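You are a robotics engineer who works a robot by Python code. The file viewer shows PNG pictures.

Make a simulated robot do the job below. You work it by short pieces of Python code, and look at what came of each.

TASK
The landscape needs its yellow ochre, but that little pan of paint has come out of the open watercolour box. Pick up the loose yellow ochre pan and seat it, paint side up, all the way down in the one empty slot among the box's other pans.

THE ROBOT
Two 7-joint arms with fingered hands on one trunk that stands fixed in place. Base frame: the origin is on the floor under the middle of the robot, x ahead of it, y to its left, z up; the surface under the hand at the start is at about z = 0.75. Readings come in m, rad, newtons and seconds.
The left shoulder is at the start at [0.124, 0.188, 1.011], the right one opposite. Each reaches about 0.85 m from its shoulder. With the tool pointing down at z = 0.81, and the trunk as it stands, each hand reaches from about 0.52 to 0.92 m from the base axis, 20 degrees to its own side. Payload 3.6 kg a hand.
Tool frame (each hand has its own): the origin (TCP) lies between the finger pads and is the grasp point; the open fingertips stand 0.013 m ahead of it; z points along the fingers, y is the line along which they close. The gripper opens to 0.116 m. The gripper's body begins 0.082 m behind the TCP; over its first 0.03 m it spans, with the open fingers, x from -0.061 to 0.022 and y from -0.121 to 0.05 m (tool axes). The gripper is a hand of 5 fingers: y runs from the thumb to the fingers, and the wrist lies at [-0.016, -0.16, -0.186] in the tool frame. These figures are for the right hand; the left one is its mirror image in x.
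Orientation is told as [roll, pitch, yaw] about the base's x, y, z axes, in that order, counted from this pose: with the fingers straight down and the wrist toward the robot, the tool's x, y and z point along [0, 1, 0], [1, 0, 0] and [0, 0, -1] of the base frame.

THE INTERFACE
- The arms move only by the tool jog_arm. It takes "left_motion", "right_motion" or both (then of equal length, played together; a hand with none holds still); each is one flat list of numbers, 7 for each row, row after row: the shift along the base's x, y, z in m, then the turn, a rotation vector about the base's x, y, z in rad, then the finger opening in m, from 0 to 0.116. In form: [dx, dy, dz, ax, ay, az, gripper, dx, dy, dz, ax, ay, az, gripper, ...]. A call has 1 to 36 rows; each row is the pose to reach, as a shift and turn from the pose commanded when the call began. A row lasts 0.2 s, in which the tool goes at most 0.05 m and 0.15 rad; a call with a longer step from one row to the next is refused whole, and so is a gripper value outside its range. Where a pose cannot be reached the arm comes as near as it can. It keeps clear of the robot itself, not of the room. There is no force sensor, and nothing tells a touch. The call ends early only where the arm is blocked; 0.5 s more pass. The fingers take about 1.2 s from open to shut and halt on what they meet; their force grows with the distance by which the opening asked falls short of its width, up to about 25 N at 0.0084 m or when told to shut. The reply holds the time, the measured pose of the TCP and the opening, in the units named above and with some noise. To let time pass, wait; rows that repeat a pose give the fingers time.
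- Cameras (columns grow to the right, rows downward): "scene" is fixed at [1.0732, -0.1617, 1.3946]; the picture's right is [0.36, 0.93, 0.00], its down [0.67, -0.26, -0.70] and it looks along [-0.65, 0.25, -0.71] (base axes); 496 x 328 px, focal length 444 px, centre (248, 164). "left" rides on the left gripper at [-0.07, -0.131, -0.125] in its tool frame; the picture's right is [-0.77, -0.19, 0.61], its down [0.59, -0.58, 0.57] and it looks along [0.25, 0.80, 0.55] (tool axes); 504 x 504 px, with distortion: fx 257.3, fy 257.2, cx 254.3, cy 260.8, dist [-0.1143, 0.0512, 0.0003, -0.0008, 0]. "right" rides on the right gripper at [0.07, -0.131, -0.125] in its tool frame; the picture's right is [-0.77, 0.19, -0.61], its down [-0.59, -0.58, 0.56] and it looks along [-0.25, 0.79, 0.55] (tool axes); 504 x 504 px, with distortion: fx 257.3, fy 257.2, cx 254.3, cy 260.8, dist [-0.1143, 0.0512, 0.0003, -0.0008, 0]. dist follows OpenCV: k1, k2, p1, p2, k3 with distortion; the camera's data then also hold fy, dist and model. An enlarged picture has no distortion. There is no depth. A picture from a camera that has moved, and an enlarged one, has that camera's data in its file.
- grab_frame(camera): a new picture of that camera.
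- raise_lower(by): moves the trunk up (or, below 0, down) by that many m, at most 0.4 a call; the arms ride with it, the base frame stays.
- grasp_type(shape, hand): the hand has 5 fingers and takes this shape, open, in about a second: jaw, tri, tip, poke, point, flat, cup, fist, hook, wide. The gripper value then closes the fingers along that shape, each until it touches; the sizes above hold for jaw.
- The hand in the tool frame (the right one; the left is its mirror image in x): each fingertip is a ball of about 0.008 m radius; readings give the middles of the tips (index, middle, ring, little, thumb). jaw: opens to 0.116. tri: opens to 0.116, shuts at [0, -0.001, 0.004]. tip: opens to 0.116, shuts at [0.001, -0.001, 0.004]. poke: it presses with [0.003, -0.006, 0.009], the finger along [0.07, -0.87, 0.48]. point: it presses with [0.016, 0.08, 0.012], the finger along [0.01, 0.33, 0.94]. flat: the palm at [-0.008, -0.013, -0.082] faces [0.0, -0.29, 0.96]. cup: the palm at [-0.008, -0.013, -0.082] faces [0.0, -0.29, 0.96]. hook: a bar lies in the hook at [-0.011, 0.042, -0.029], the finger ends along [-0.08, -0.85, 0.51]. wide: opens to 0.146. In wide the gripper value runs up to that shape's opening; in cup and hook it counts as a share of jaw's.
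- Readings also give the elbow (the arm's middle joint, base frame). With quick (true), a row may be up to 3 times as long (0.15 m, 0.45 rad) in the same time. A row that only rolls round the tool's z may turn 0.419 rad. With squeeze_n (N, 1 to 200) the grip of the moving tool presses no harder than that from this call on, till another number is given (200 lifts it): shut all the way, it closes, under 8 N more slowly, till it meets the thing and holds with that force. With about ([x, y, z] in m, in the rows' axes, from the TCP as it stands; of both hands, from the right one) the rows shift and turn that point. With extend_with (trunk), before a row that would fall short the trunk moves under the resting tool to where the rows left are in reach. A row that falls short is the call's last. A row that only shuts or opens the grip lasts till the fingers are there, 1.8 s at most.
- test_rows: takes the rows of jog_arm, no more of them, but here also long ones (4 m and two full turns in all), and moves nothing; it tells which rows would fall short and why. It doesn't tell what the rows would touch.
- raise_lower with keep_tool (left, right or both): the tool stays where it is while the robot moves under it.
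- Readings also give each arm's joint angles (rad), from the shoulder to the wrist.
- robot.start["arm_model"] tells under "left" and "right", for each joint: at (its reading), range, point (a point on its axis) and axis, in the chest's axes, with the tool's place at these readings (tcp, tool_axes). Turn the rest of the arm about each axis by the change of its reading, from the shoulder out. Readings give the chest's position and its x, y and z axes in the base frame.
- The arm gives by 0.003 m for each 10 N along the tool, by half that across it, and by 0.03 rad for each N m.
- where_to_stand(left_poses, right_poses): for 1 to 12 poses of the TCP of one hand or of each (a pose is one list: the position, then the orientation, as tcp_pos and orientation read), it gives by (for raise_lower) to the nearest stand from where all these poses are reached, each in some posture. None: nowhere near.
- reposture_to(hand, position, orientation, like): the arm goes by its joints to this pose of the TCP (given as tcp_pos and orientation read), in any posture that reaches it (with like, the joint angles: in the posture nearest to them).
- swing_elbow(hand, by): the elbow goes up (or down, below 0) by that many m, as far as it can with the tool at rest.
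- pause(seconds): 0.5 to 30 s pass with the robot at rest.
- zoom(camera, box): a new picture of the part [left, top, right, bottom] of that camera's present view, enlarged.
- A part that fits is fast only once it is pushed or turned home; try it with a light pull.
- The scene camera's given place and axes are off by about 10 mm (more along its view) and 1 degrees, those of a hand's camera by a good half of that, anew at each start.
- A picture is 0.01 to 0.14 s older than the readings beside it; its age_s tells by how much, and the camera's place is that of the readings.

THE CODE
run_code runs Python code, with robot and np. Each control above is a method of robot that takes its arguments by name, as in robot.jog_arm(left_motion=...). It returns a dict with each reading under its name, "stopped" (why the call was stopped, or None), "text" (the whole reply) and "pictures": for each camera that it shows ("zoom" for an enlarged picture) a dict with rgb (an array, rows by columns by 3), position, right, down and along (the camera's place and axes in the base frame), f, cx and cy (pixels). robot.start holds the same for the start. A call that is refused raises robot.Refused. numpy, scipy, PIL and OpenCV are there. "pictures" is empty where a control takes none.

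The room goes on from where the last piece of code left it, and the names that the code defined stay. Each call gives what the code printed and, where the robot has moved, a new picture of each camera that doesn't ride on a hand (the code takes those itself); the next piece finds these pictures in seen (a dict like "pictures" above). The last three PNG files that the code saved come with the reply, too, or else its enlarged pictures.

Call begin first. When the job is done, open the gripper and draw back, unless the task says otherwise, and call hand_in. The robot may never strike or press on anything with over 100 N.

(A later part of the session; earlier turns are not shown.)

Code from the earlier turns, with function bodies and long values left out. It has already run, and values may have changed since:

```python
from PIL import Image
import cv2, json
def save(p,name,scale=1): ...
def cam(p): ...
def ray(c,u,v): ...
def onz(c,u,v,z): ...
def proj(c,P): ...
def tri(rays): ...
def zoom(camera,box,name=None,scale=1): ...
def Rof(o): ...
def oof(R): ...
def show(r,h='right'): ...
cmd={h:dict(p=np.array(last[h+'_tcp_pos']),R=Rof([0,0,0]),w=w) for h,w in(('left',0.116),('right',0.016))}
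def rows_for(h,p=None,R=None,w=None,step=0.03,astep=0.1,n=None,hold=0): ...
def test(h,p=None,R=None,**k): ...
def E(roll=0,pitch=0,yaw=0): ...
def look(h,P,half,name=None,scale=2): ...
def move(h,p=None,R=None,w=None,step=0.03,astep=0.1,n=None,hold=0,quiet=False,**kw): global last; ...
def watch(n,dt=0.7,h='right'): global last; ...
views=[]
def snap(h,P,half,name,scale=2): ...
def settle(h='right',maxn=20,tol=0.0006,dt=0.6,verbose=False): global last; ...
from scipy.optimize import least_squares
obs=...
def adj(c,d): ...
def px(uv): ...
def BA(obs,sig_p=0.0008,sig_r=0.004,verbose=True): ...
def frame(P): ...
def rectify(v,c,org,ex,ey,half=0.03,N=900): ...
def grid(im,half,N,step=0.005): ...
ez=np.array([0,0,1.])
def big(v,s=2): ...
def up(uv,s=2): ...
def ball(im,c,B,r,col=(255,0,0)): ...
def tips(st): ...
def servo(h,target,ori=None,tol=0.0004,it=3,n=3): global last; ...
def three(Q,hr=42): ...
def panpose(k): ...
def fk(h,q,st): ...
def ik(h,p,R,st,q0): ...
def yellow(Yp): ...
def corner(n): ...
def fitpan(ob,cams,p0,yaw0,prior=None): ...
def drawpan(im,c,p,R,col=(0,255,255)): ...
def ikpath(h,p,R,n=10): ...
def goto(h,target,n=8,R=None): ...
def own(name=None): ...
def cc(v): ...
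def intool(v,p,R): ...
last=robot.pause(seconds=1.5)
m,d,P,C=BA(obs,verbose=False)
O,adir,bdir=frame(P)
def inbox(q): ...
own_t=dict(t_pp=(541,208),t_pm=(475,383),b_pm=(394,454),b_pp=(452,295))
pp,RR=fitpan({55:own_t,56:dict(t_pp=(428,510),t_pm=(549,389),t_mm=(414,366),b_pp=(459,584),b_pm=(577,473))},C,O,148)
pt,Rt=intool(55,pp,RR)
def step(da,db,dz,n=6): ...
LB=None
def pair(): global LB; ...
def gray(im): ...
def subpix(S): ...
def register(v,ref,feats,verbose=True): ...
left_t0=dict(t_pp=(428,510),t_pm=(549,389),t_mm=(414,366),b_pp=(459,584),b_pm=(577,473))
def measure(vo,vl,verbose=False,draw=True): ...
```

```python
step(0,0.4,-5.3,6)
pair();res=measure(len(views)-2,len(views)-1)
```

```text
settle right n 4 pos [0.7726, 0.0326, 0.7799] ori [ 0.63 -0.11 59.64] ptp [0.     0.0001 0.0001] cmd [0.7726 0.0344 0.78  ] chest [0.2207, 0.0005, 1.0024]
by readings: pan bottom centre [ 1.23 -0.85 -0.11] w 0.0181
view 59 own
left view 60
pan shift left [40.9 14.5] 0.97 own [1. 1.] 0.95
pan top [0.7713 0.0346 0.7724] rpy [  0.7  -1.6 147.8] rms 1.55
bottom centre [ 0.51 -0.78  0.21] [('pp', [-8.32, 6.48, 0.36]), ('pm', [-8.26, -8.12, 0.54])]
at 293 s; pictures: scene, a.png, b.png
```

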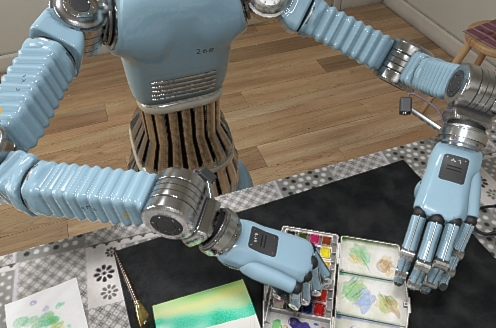

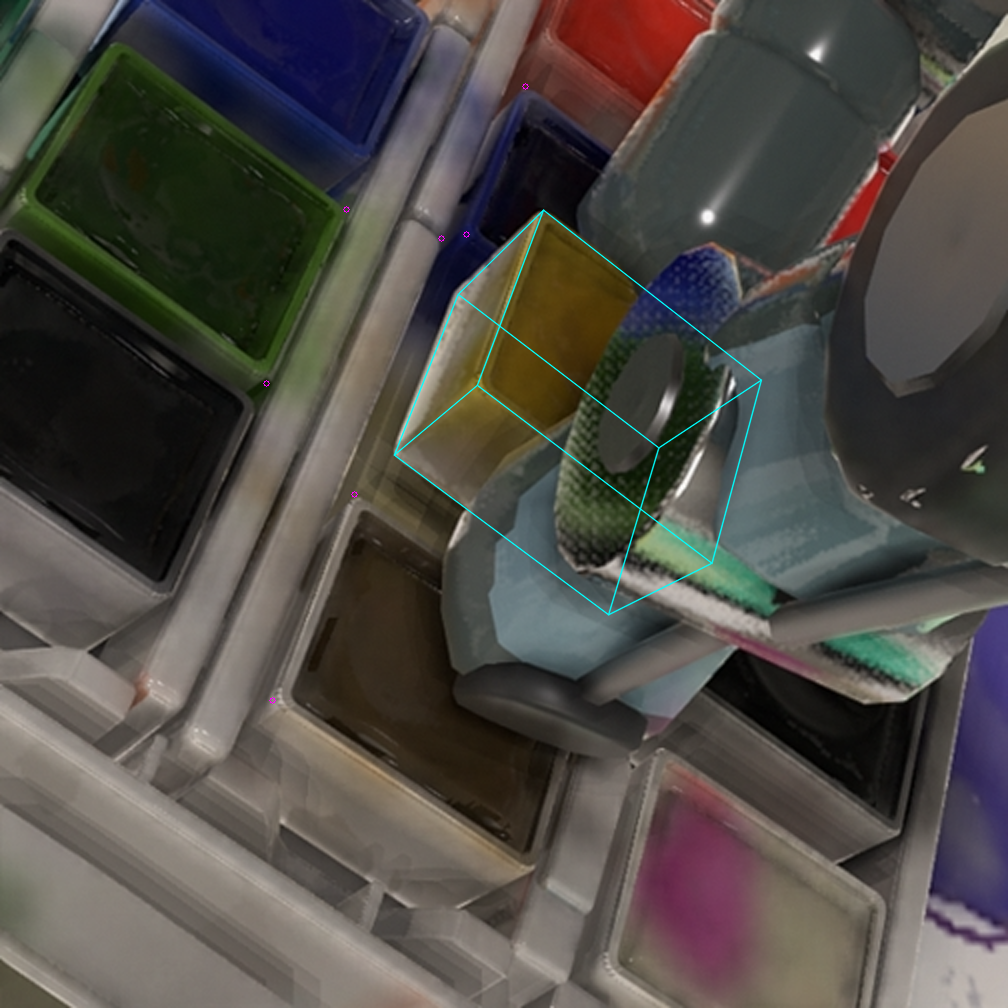

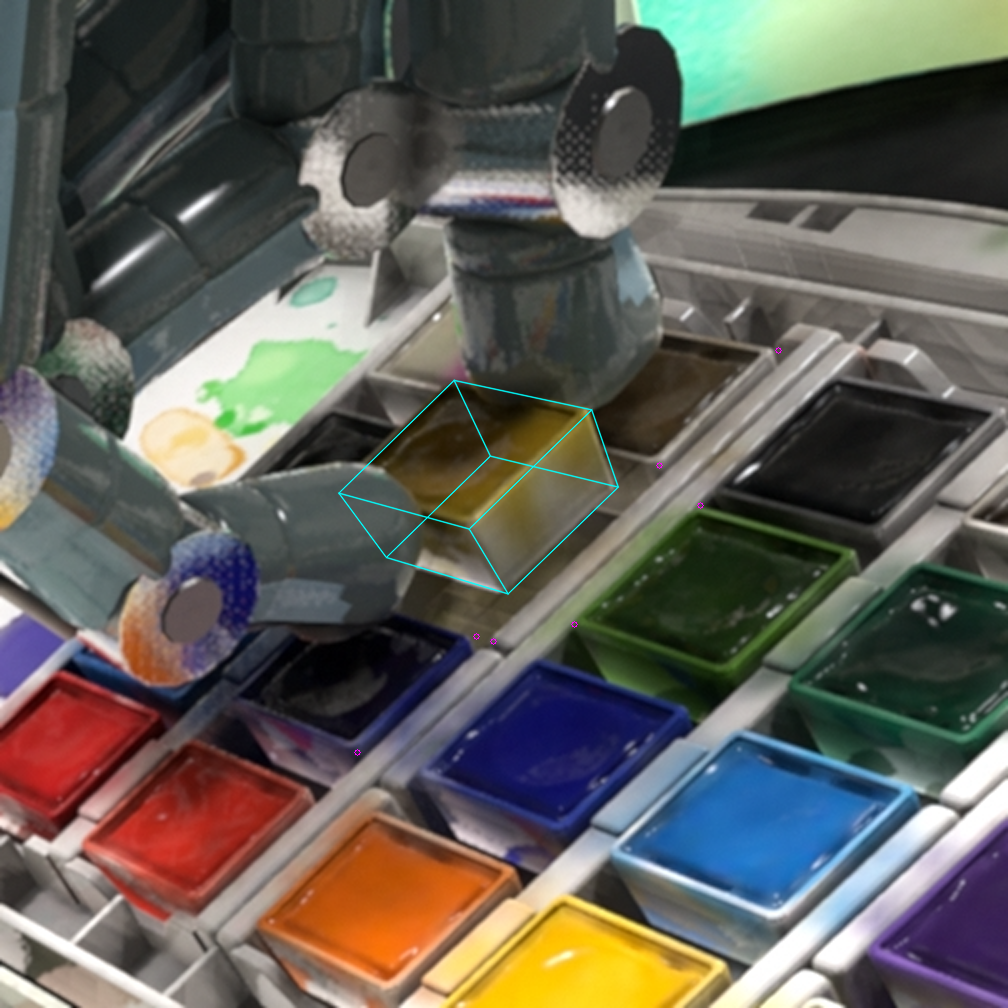

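```python
step(-0.6,0.3,-2.8,5)
pair();res=measure(len(views)-2,len(views)-1,draw=False)
```

```text
settle right n 4 pos [0.7712, 0.0347, 0.7797] ori [ 0.69  0.11 59.7 ] ptp [0.     0.0001 0.0001] cmd [0.7723 0.035  0.7772] chest [0.2185, 0.0002, 1.003]
by readings: pan bottom centre [-1.1   0.1  -0.32] w 0.0182
view 61 own
left view 62
pan shift left [47.9 39.3] 0.93 own [ 2.2 -1.8] 0.94
pan top [0.7707 0.0358 0.7707] rpy [  0.8  -1.6 147.9] rms 1.62
bottom centre [-0.72 -0.15 -1.5 ] [('pp', [-9.55, 7.11, -1.34]), ('pm', [-9.47, -7.49, -1.15])]
at 297 s; pictures: scene, a.png, b.png
```

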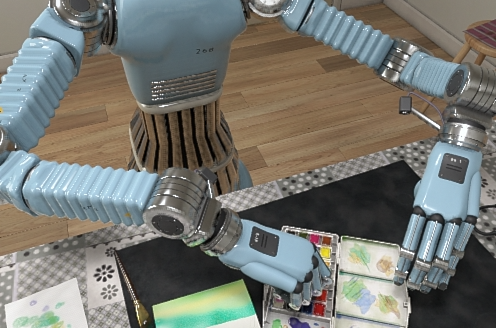

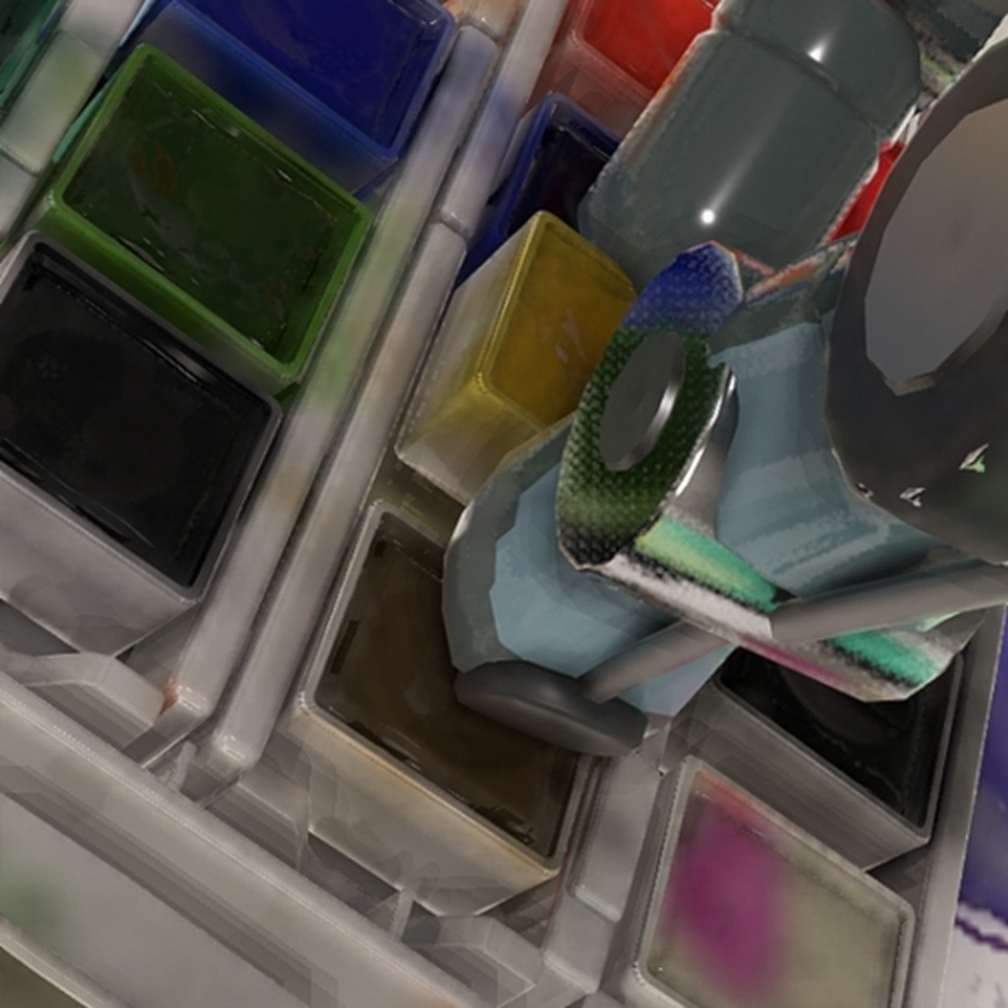

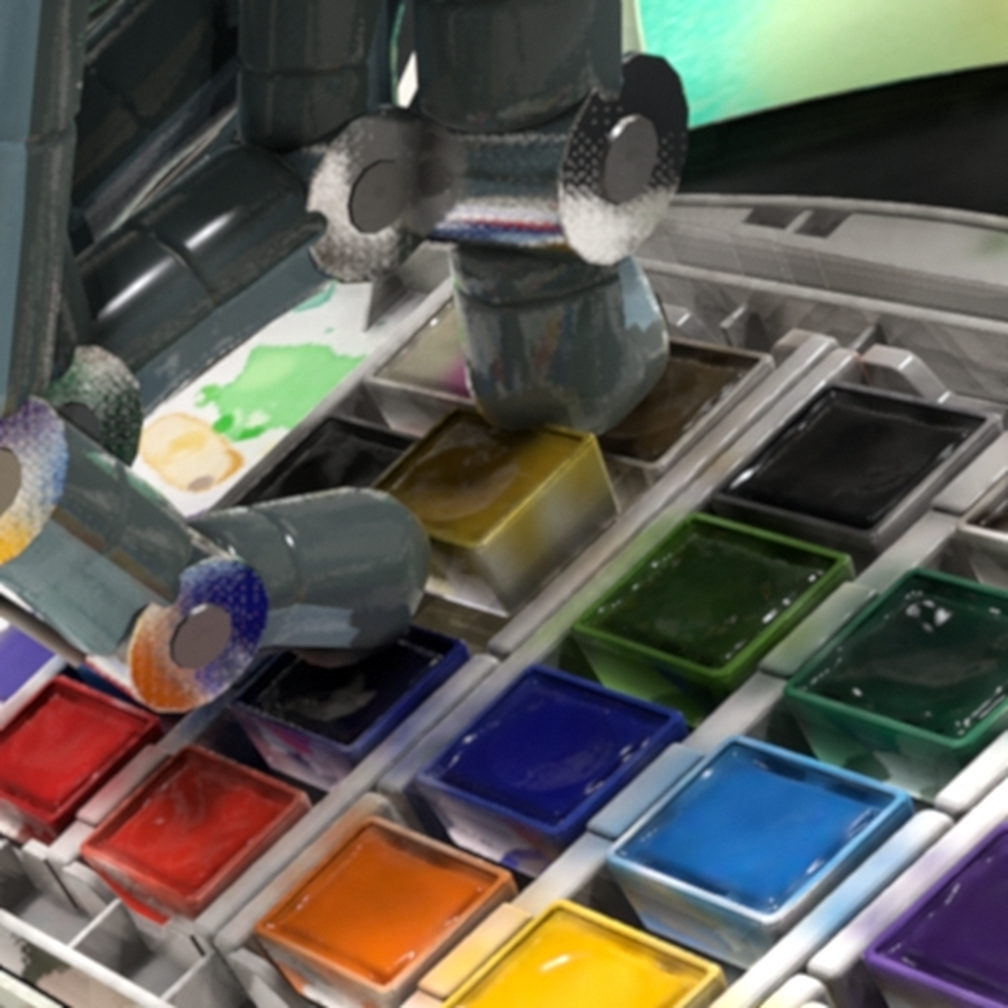

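```python
step(0.5,0,0.9,3)
pair();res=measure(len(views)-2,len(views)-1,draw=False)
```

```text
settle right n 4 pos [0.772, 0.0339, 0.7795] ori [ 0.74  0.   59.7 ] ptp [0.0001 0.0001 0.    ] cmd [0.7727 0.0347 0.7781] chest [0.2188, 0.0002, 1.0029]
by readings: pan bottom centre [-0.01 -0.12 -0.51] w 0.0182
view 63 own
left view 64
pan shift left [35.6 37.3] 0.96 own [0.5 0.1] 0.94
pan top [0.7719 0.0354 0.7708] rpy [  0.6  -1.5 147.8] rms 1.7
bottom centre [ 0.55  0.15 -1.46] [('pp', [-8.28, 7.42, -1.31]), ('pm', [-8.22, -7.18, -1.15])]
at 300 s; pictures: scene, a.png, b.png
```

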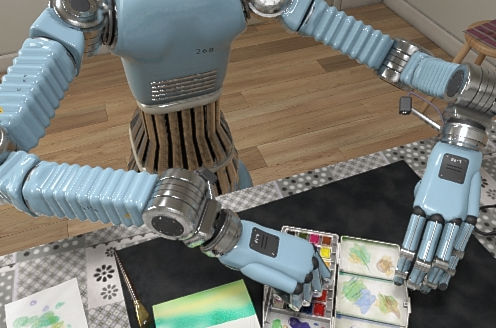

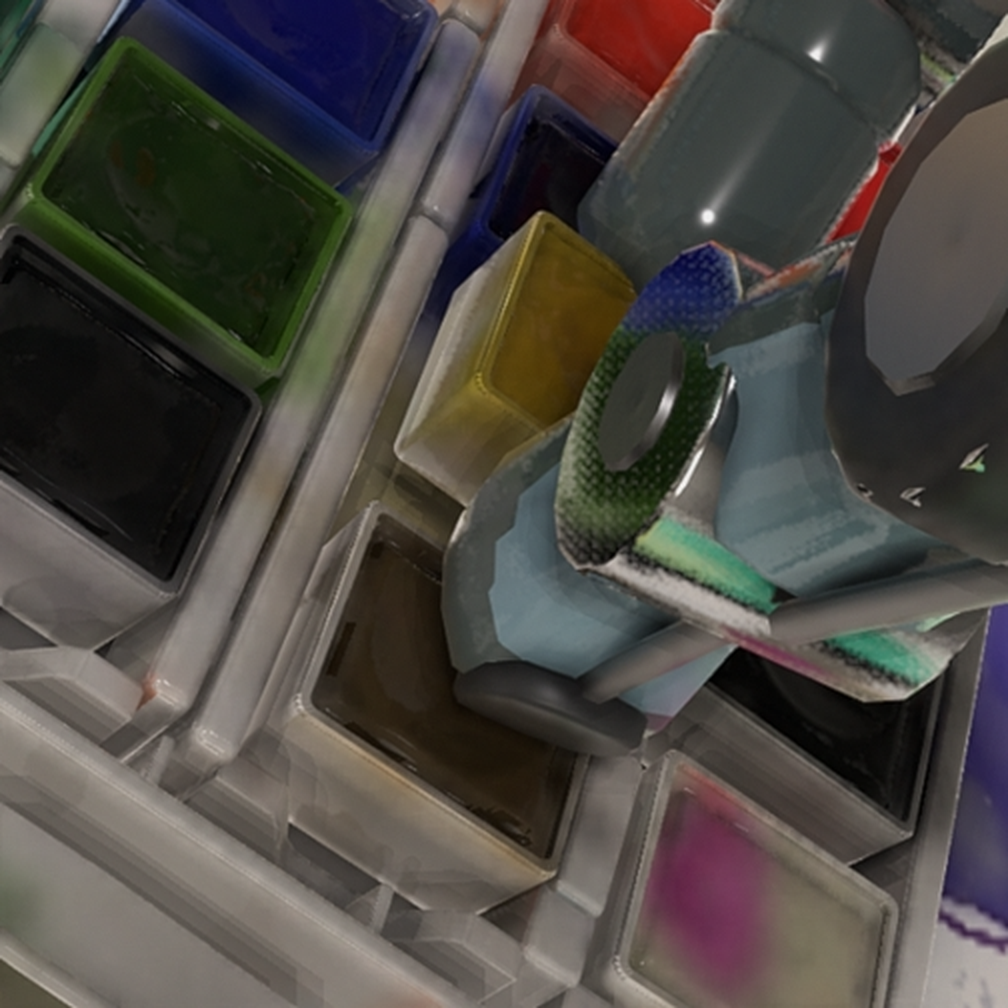

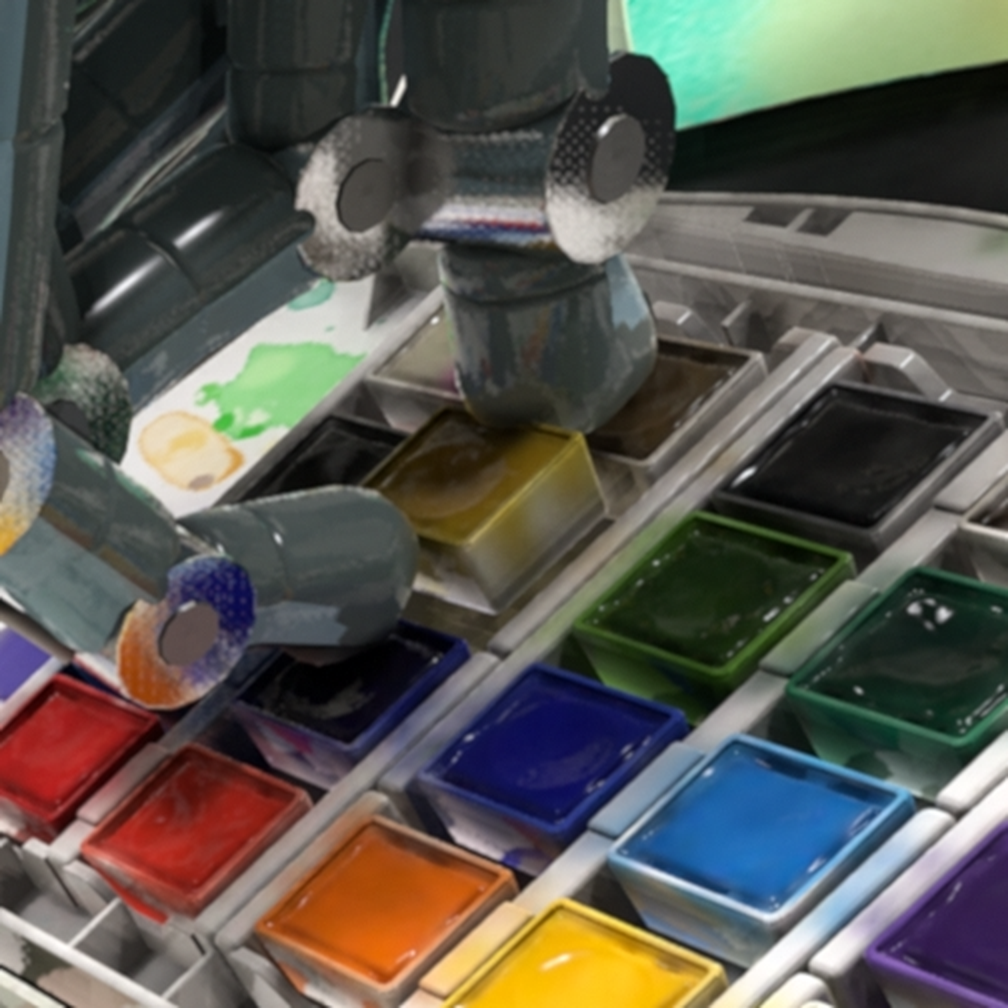

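```python
step(-0.3,0,1.1,3)
pair();res=measure(len(views)-2,len(views)-1,True,draw=False)
```

```text
settle right n 4 pos [0.772, 0.0319, 0.7799] ori [ 0.8  -0.11 59.59] ptp [0. 0. 0.] cmd [0.7724 0.0349 0.7792] chest [0.2209, 0.0001, 1.0034]
by readings: pan bottom centre [ 1.04 -1.77 -0.11] w 0.0182
view 65 own
left view 66
   feat (-17.5, 7) [0.17 0.04] 0.99
   feat (-17.5, -10) [0.15 0.02] 0.99
   feat (-12, 11) [0.15 3.81] 0.93
   feat (-10, -27) [ 0.02 -0.95] 0.96
   feat (-10, -13) [ 0.04 -0.93] 0.9
   feat (-17, 15) [0.19 0.05] 0.99
   feat (-36, 7) [-1.63  1.12] 1.0
   feat (-17.5, -9) [-1.89  1.2 ] 0.99
   feat (-10, -27) [-2.01  0.69] 0.87
   feat (-9.5, 27.5) [-1.82  0.87] 0.99
   feat (-17, 15) [-1.79  1.04] 0.99
   feat (-17, 29) [-1.76  0.92] 0.99
pan shift left [55.3 23.7] 0.95 own [ 2.1 -1.7] 0.94
pan top [0.7703 0.035  0.7712] rpy [  1.   -1.6 147.7] rms 1.62
bottom centre [-0.58 -1.03 -1.01] [('pp', [-9.39, 6.24, -0.89]), ('pm', [-9.35, -8.35, -0.63])]
at 303 s; pictures: scene, a.png, b.png
```

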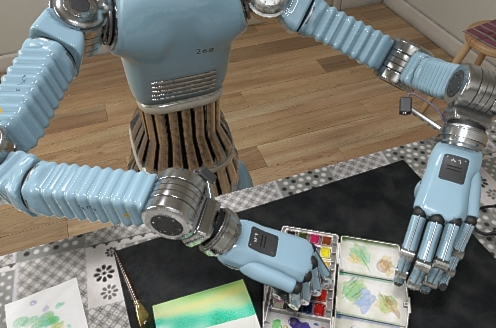

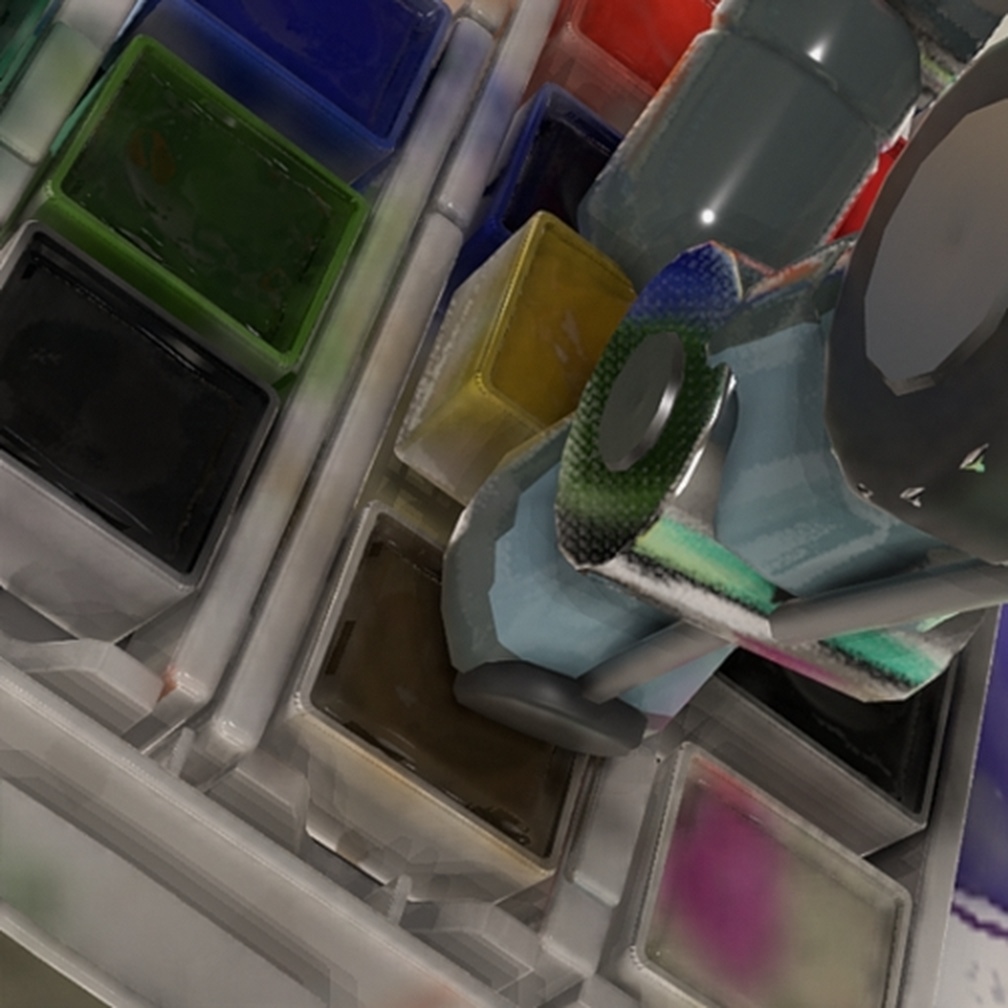

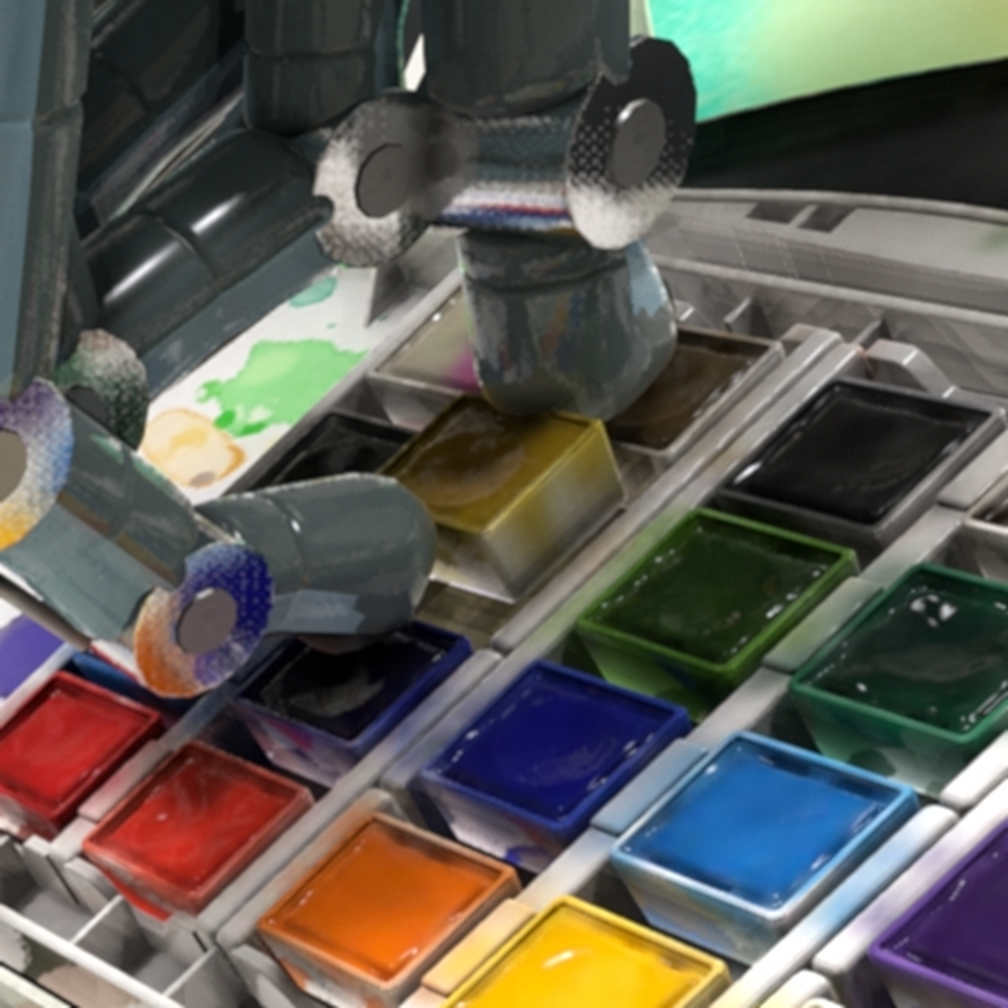

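```python
move('right',w=0.018);last=robot.pause(seconds=0.8)
print(last['right_fingertips'],last['right_tcp_pos'],last['chest position'])
pair()
```

```text
right t 304.0 pos [0.772 0.032 0.78 ] err mm [-0.4 -2.9  0.8] ori [ 0.8 -0.1 59.6] w 0.0189 q [1.546, 0.944, -1.012, 1.656, 1.433, -0.805, -0.033] chest [0.2208, 0.0001, 1.0034]
[[0.0016, 0.0164, 0.0038], [-0.0105, -0.0192, -0.0445], [-0.0257, -0.0269, -0.0575], [-0.0375, -0.028, -0.0644], [0.0014, -0.0143, 0.0026]] [0.772, 0.0319, 0.7799] [0.2209, 0.0, 1.0034]
view 67 own
left view 68
at 305 s; pictures: scene, a.png, b.png
```

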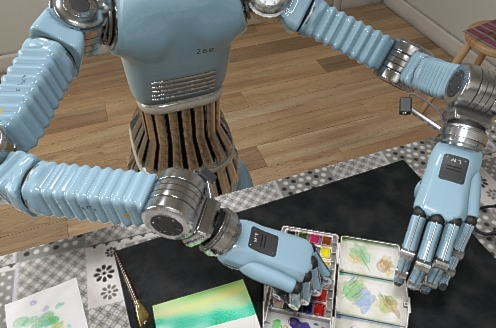

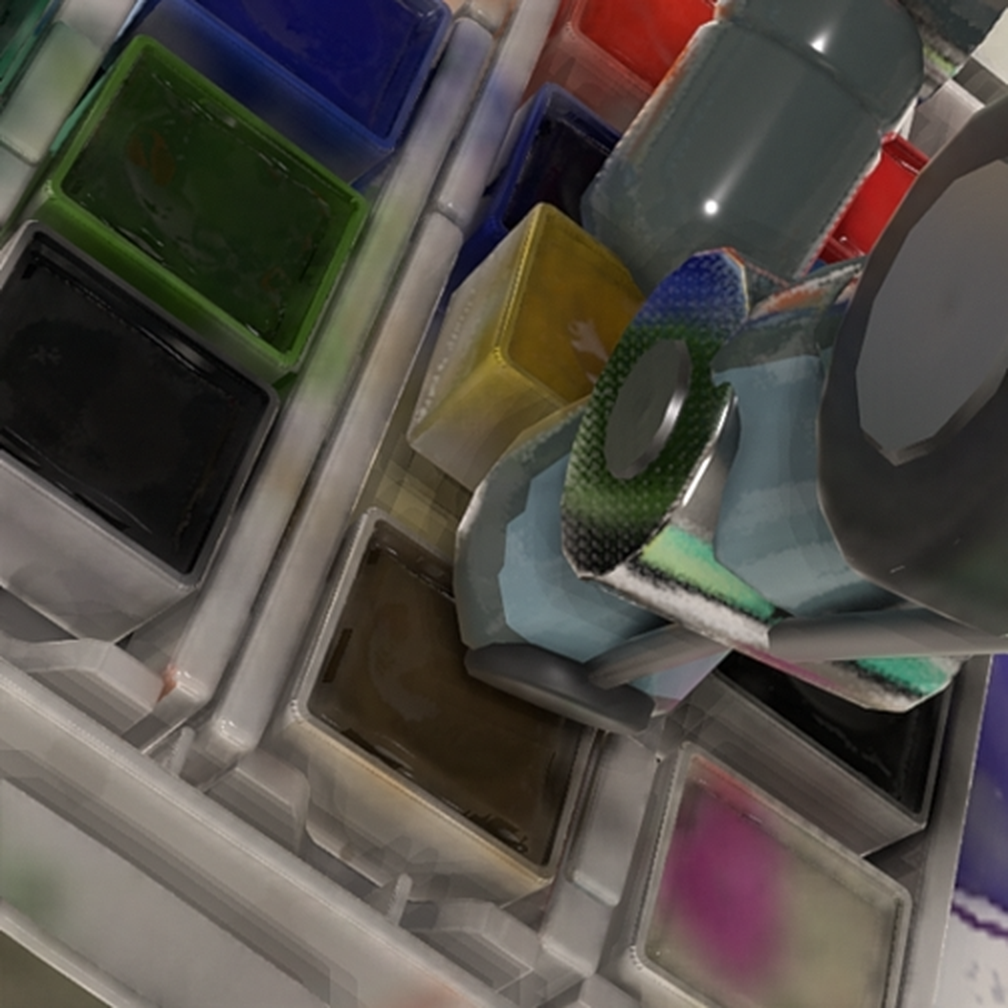

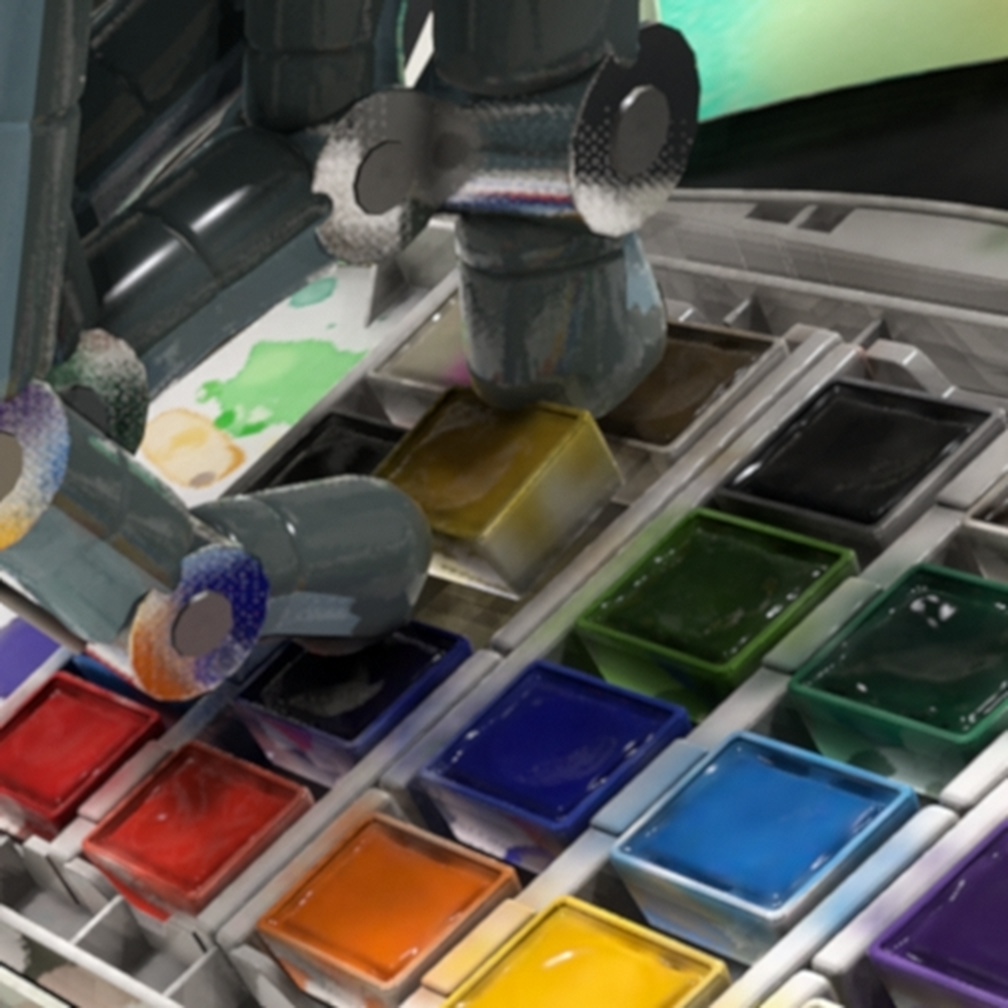

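```python
move('right',w=0.0225);last=robot.pause(seconds=0.8)
print(last['right_fingertips'],last['right_tcp_pos'],last['chest position'])
pair()
```

```text
right t 306.4 pos [0.771  0.0325 0.7798] err mm [-1.4 -2.4  0.6] ori [ 0.8 -0.1 59.6] w 0.0221 q [1.548, 0.944, -1.012, 1.656, 1.433, -0.805, -0.033] chest [0.2206, 0.0001, 1.0034]
[[0.0004, 0.0193, 0.0042], [-0.0111, -0.0189, -0.0413], [-0.0266, -0.0269, -0.0514], [-0.0375, -0.0288, -0.0605], [0.0011, -0.0211, 0.006]] [0.7715, 0.0326, 0.7798] [0.2207, 0.0001, 1.0034]
view 69 own
left view 70
at 307 s; pictures: scene, a.png, b.png
```

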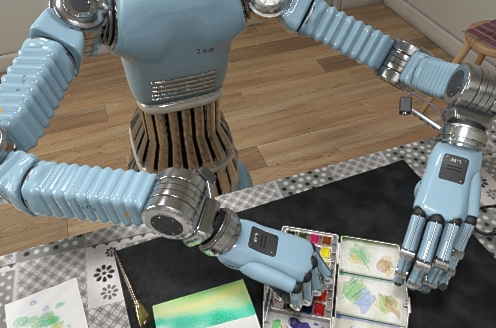

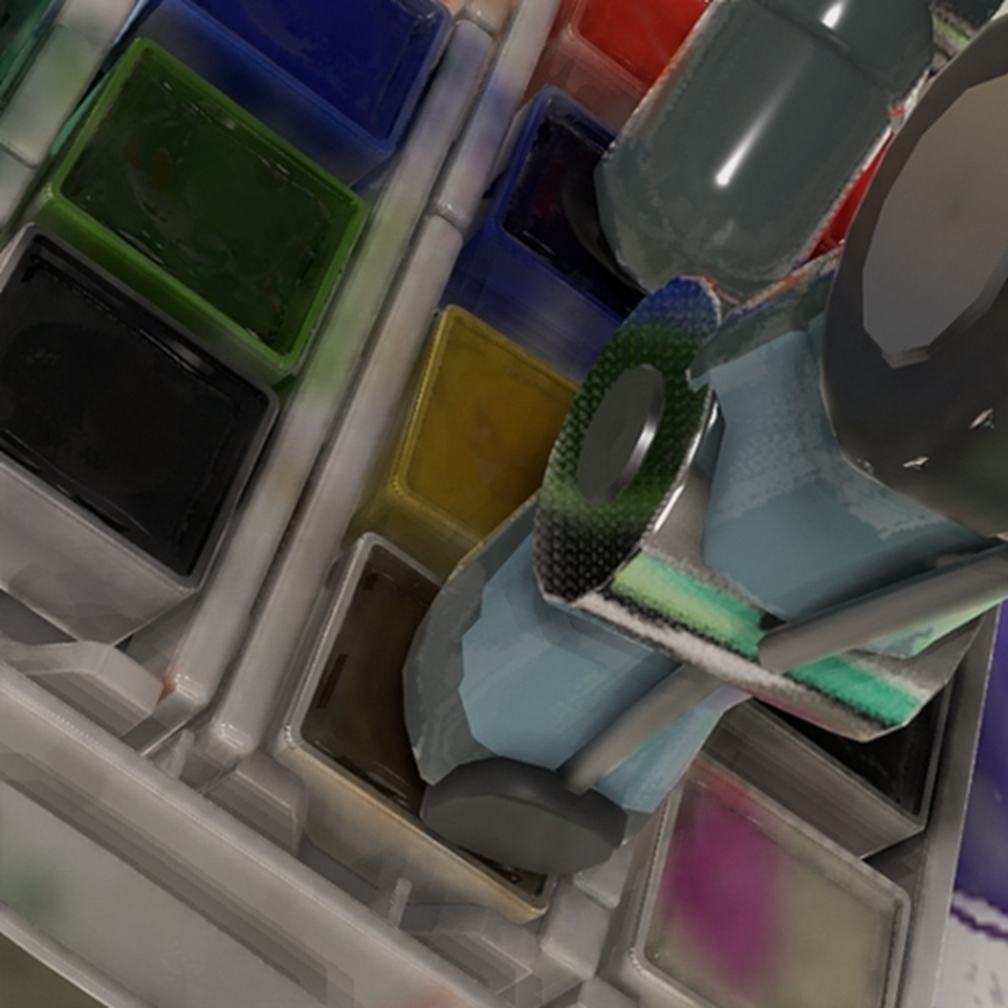

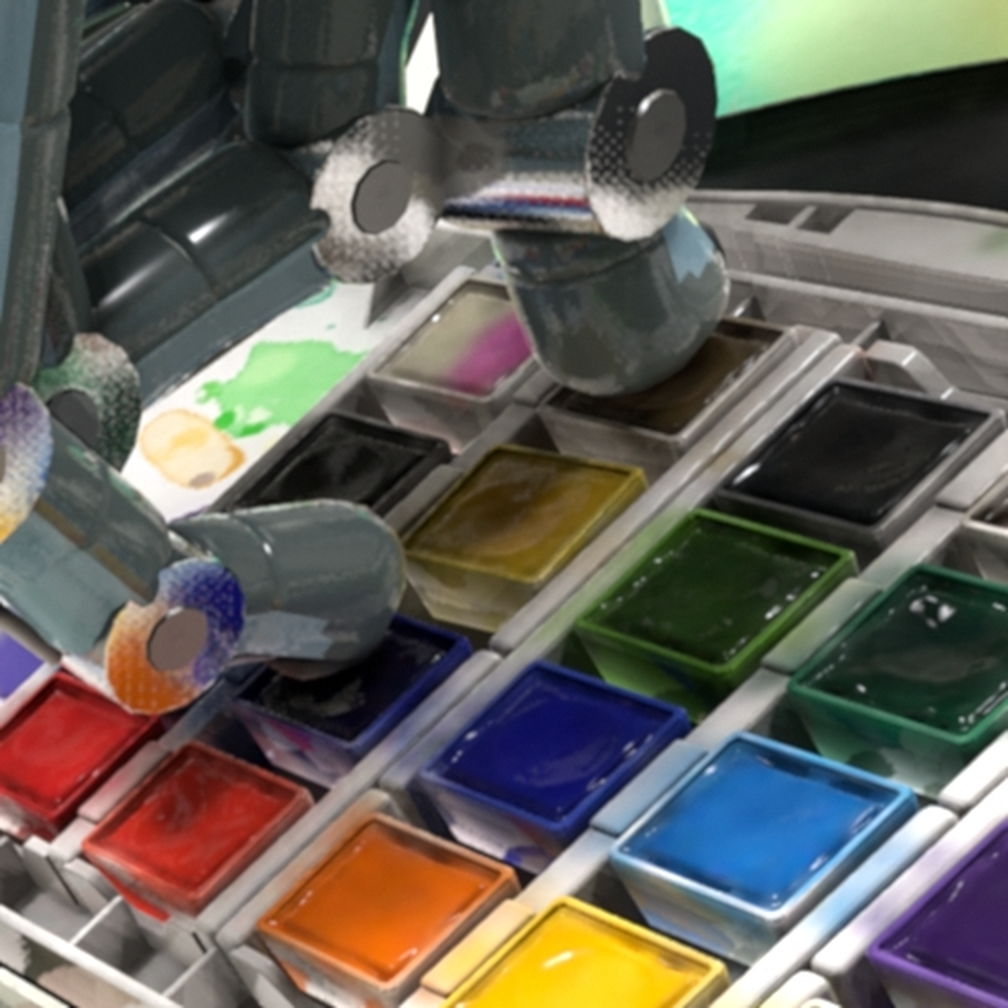

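```python
move('right',cmd['right']['p']+[0,0,0.008],n=6)
move('right',[0.80,0.025,0.84],n=12);settle('right')
snap('right',O,42,'a.png');snap('left',O,42,'b.png')
```

```text
right t 309.2 pos [0.775  0.0337 0.7882] err mm [ 2.6 -1.2  1. ] ori [ 0.9  0.3 59.3] w 0.0233 q [1.566, 0.941, -1.005, 1.646, 1.443, -0.827, -0.03] chest [0.2209, 0.0002, 1.0034]
right t 312.1 pos [0.8011 0.0245 0.8399] err mm [ 1.1 -0.5 -0.1] ori [ 0.9  0.3 59.5] w 0.0233 q [1.663, 0.934, -0.955, 1.52, 1.576, -0.932, -0.14] chest [0.222, -0.0001, 1.0012]
settle right n 4 pos [0.8009, 0.0243, 0.8394] ori [ 0.86  0.34 59.47] ptp [0.0001 0.0001 0.0001] cmd [0.8   0.025 0.84 ] chest [0.222, -0.0001, 1.0012]
view 71 right pos [ 0.6761 -0.0536  0.9689] f 1458.2
view 72 left pos [0.6517 0.2616 0.9493] f 1406.5
at 314 s; pictures: scene, a.png, b.png
```

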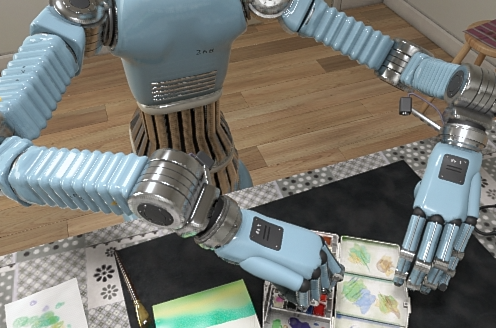

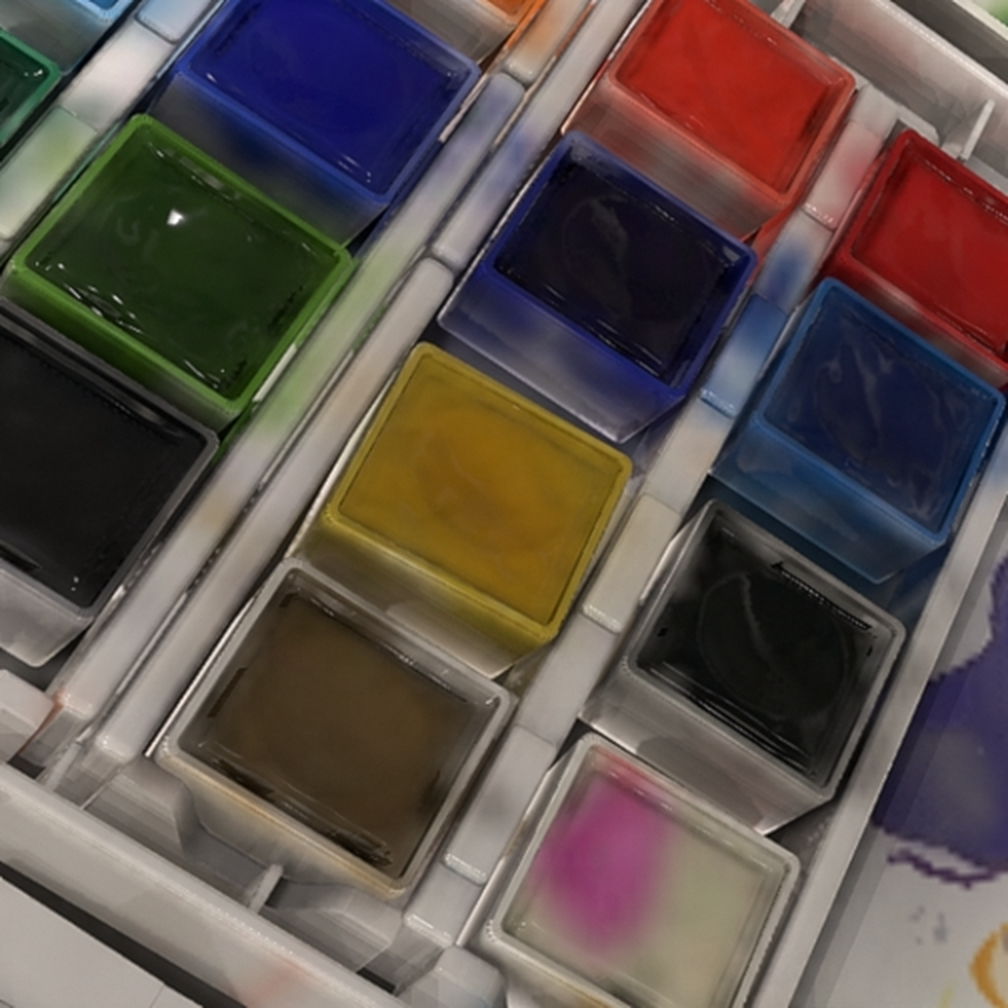

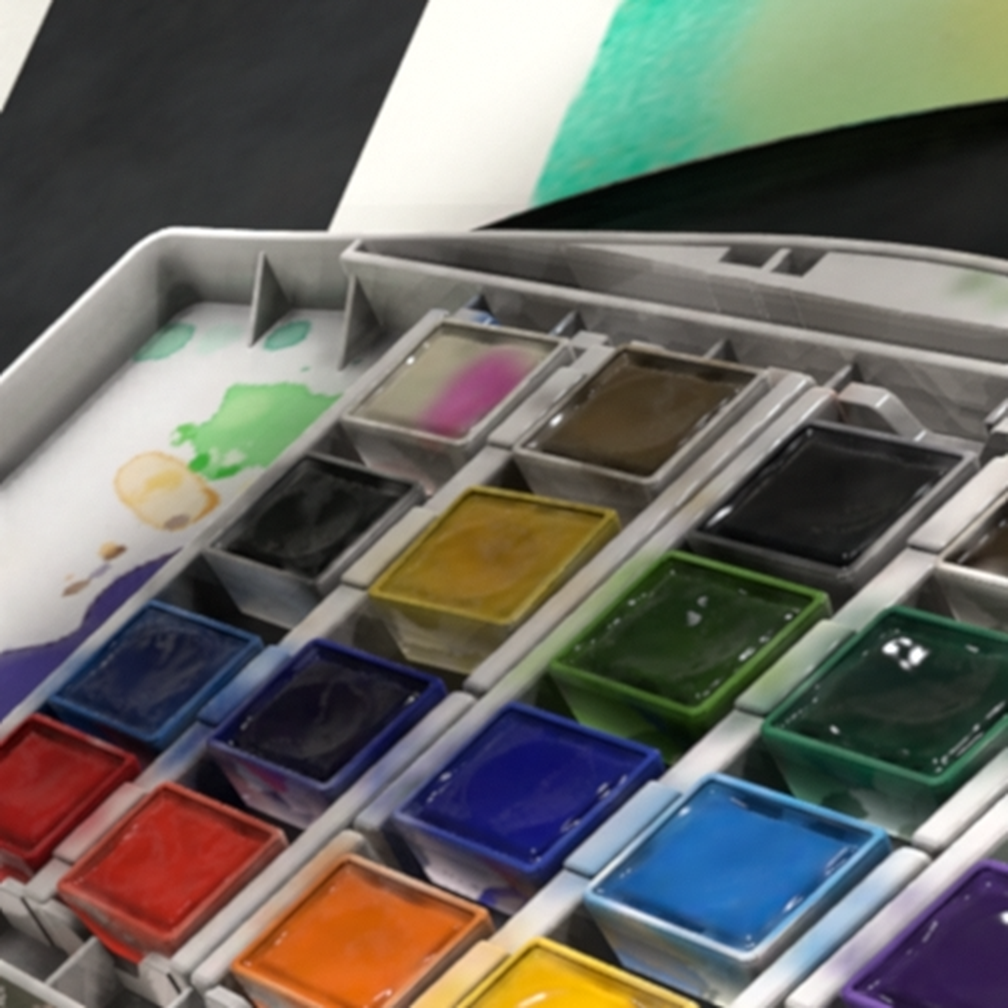

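```python
obs[71]=dict(och_mp=(421,339),och_pp=(637,460),och_pm=(553,645),och_mm=(320,514),br2_mp=(287,557),br2_pp=(514,693),br2_pm=(402,900),br2_mm=(154,749),navy_mp=(573,129),navy_pp=(759,253),navy_pm=(686,399),green_mp=(139,111),green_pp=(354,255),green_pm=(239,420),black_mp=(713,498),black_pp=(908,628),black_pm=(830,807),black_mm=(617,665),tab_mp=(643,493),tab_pp=(680,514),tab_pm=(616,633),tab_mm=(580,612))
obs[72]=dict(och_pp=(366,593),och_pm=(472,483),och_mm=(621,511),och_mp=(502,626),br2_pp=(513,452),br2_pm=(622,341),br2_mm=(775,371),br2_mp=(655,485),navy_pp=(204,739),navy_pm=(313,636),navy_mm=(446,682),navy_mp=(332,793),green_pp=(548,663),green_pm=(672,548),green_mp=(695,720),black_pp=(200,549),black_pm=(308,451),black_mm=(424,484),black_mp=(315,587))
m,d,P,C=BA(obs,verbose=False);O,adir,bdir=frame(P)
for n in P:
    if n.split('_')[0] in('och','br2','navy','black','green'):print(n,inbox(P[n]))
```

```text
black_mm [15.31 -8.92 -0.16]
black_mp [15.37  6.81 -0.07]
black_pm [34.25 -8.96 -0.17]
black_pp [34.3   6.85 -0.12]
br2_mm [ -9.59 -30.96  -0.04]
br2_mp [ -9.36 -15.34  -0.16]
br2_pm [  9.65 -30.9    0.07]
br2_pp [  9.24 -14.94   0.07]
green_mp [-36.38   7.27  -0.38]
green_pm [-17.56  -8.96  -0.05]
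green_pp [-17.65   7.02   0.03]
navy_mm [-9.3  11.79 -0.07]
navy_mp [-9.42 27.65 -0.22]
navy_pm [ 9.55 12.02  0.08]
navy_pp [ 9.2 27.8  0.1]
och_mm [ -9.06 -11.47  -0.01]
och_mp [-9.86  4.38  0.01]
och_pm [ 10.09 -10.26  -0.05]
och_pp [8.72 5.71 0.16]
at 314 s; pictures: none, as the robot has not moved
```

```python
def move2(pl,Rl,pr,Rr,n,wr=None):
    global last
    a,pl,Rl,wl=rows_for('left',pl,Rl,None,n=n);b,pr,Rr,wr=rows_for('right',pr,Rr,wr,n=n)
    last=robot.jog_arm(left_motion=a,right_motion=b)
    cmd['left'].update(p=pl,R=Rl);cmd['right'].update(p=pr,R=Rr,w=wr)
    print(last['stopped'],last['left_tcp_pos'],last['right_tcp_pos'],last['chest position'])
move2([0.78,0.25,0.96],E(0,0,-40),[0.78,-0.02,0.96],E(0,0,50),14)
move('right',w=0.116)
move2([0.58,0.24,1.0],E(0,0,0),[0.58,-0.23,1.0],E(0,0,0),36)
last=robot.pause(seconds=6)
settle('right')
zoom('scene',[255,215,355,328],'a.png',2);snap('scene',O,41,'b.png')
Image.fromarray(np.hstack([robot.grab_frame(camera=h)['pictures'][h]['rgb'] for h in('left','right')])).save('c.png')
```

```text
None [0.7811, 0.2448, 0.9607] [0.7807, -0.0213, 0.9587] [0.2215, -0.0002, 1.0008]
right t 320.8 pos [ 0.78   -0.0218  0.9596] err mm [ 0.  -1.8 -0.4] ori [ 0.4  0.6 51.1] w 0.1152 q [1.888, 1.141, -0.981, 1.651, 1.656, -1.052, 0.101] chest [0.2216, -0.0002, 1.0008]
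None [0.5928, 0.2347, 0.9942] [0.5942, -0.2309, 0.9923] [0.1183, -0.001, 1.0054]
settle right n 4 pos [0.5794, -0.231, 0.9987] ori [0.17 0.   0.17] ptp [0. 0. 0.] cmd [ 0.58 -0.23  1.  ] chest [0.0828, 0.0, 1.003]
view 73 scene pos [ 1.0732 -0.1617  1.3946] f 2688.7
at 337 s; pictures: scene, a.png, b.png, c.png
```

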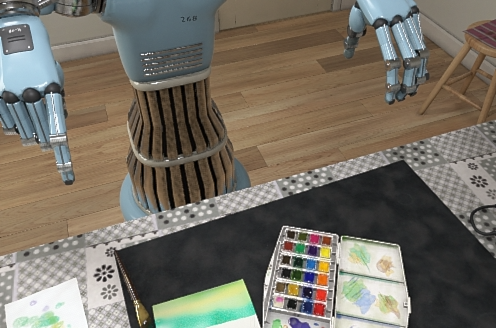

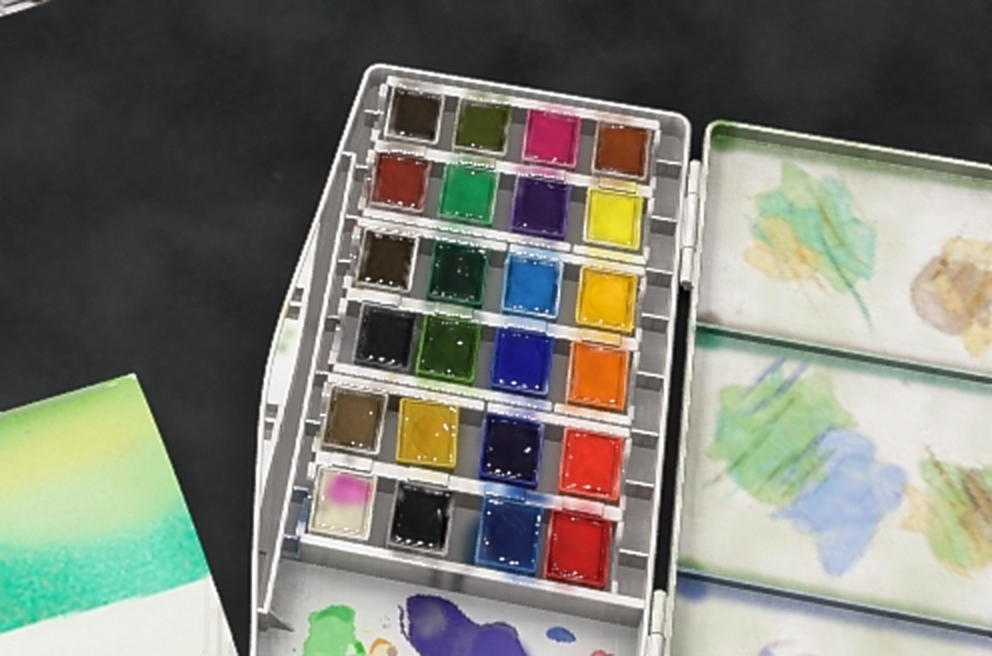

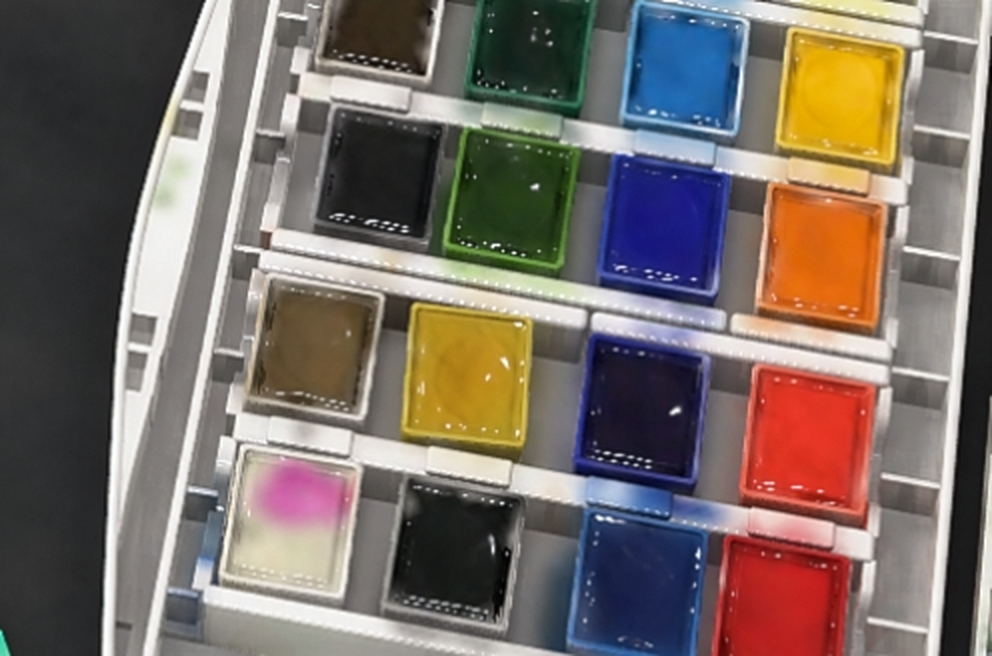

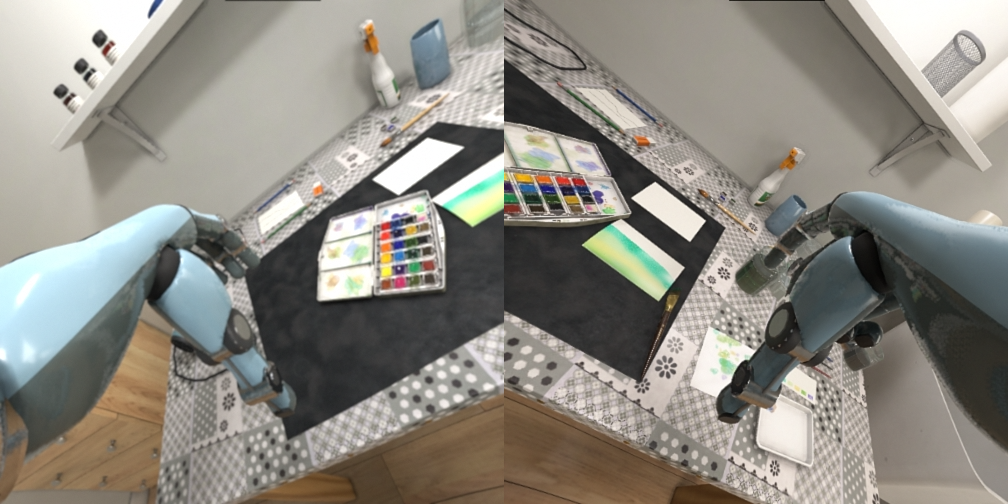

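Request:
hand_in()

```text
Handed in.
```

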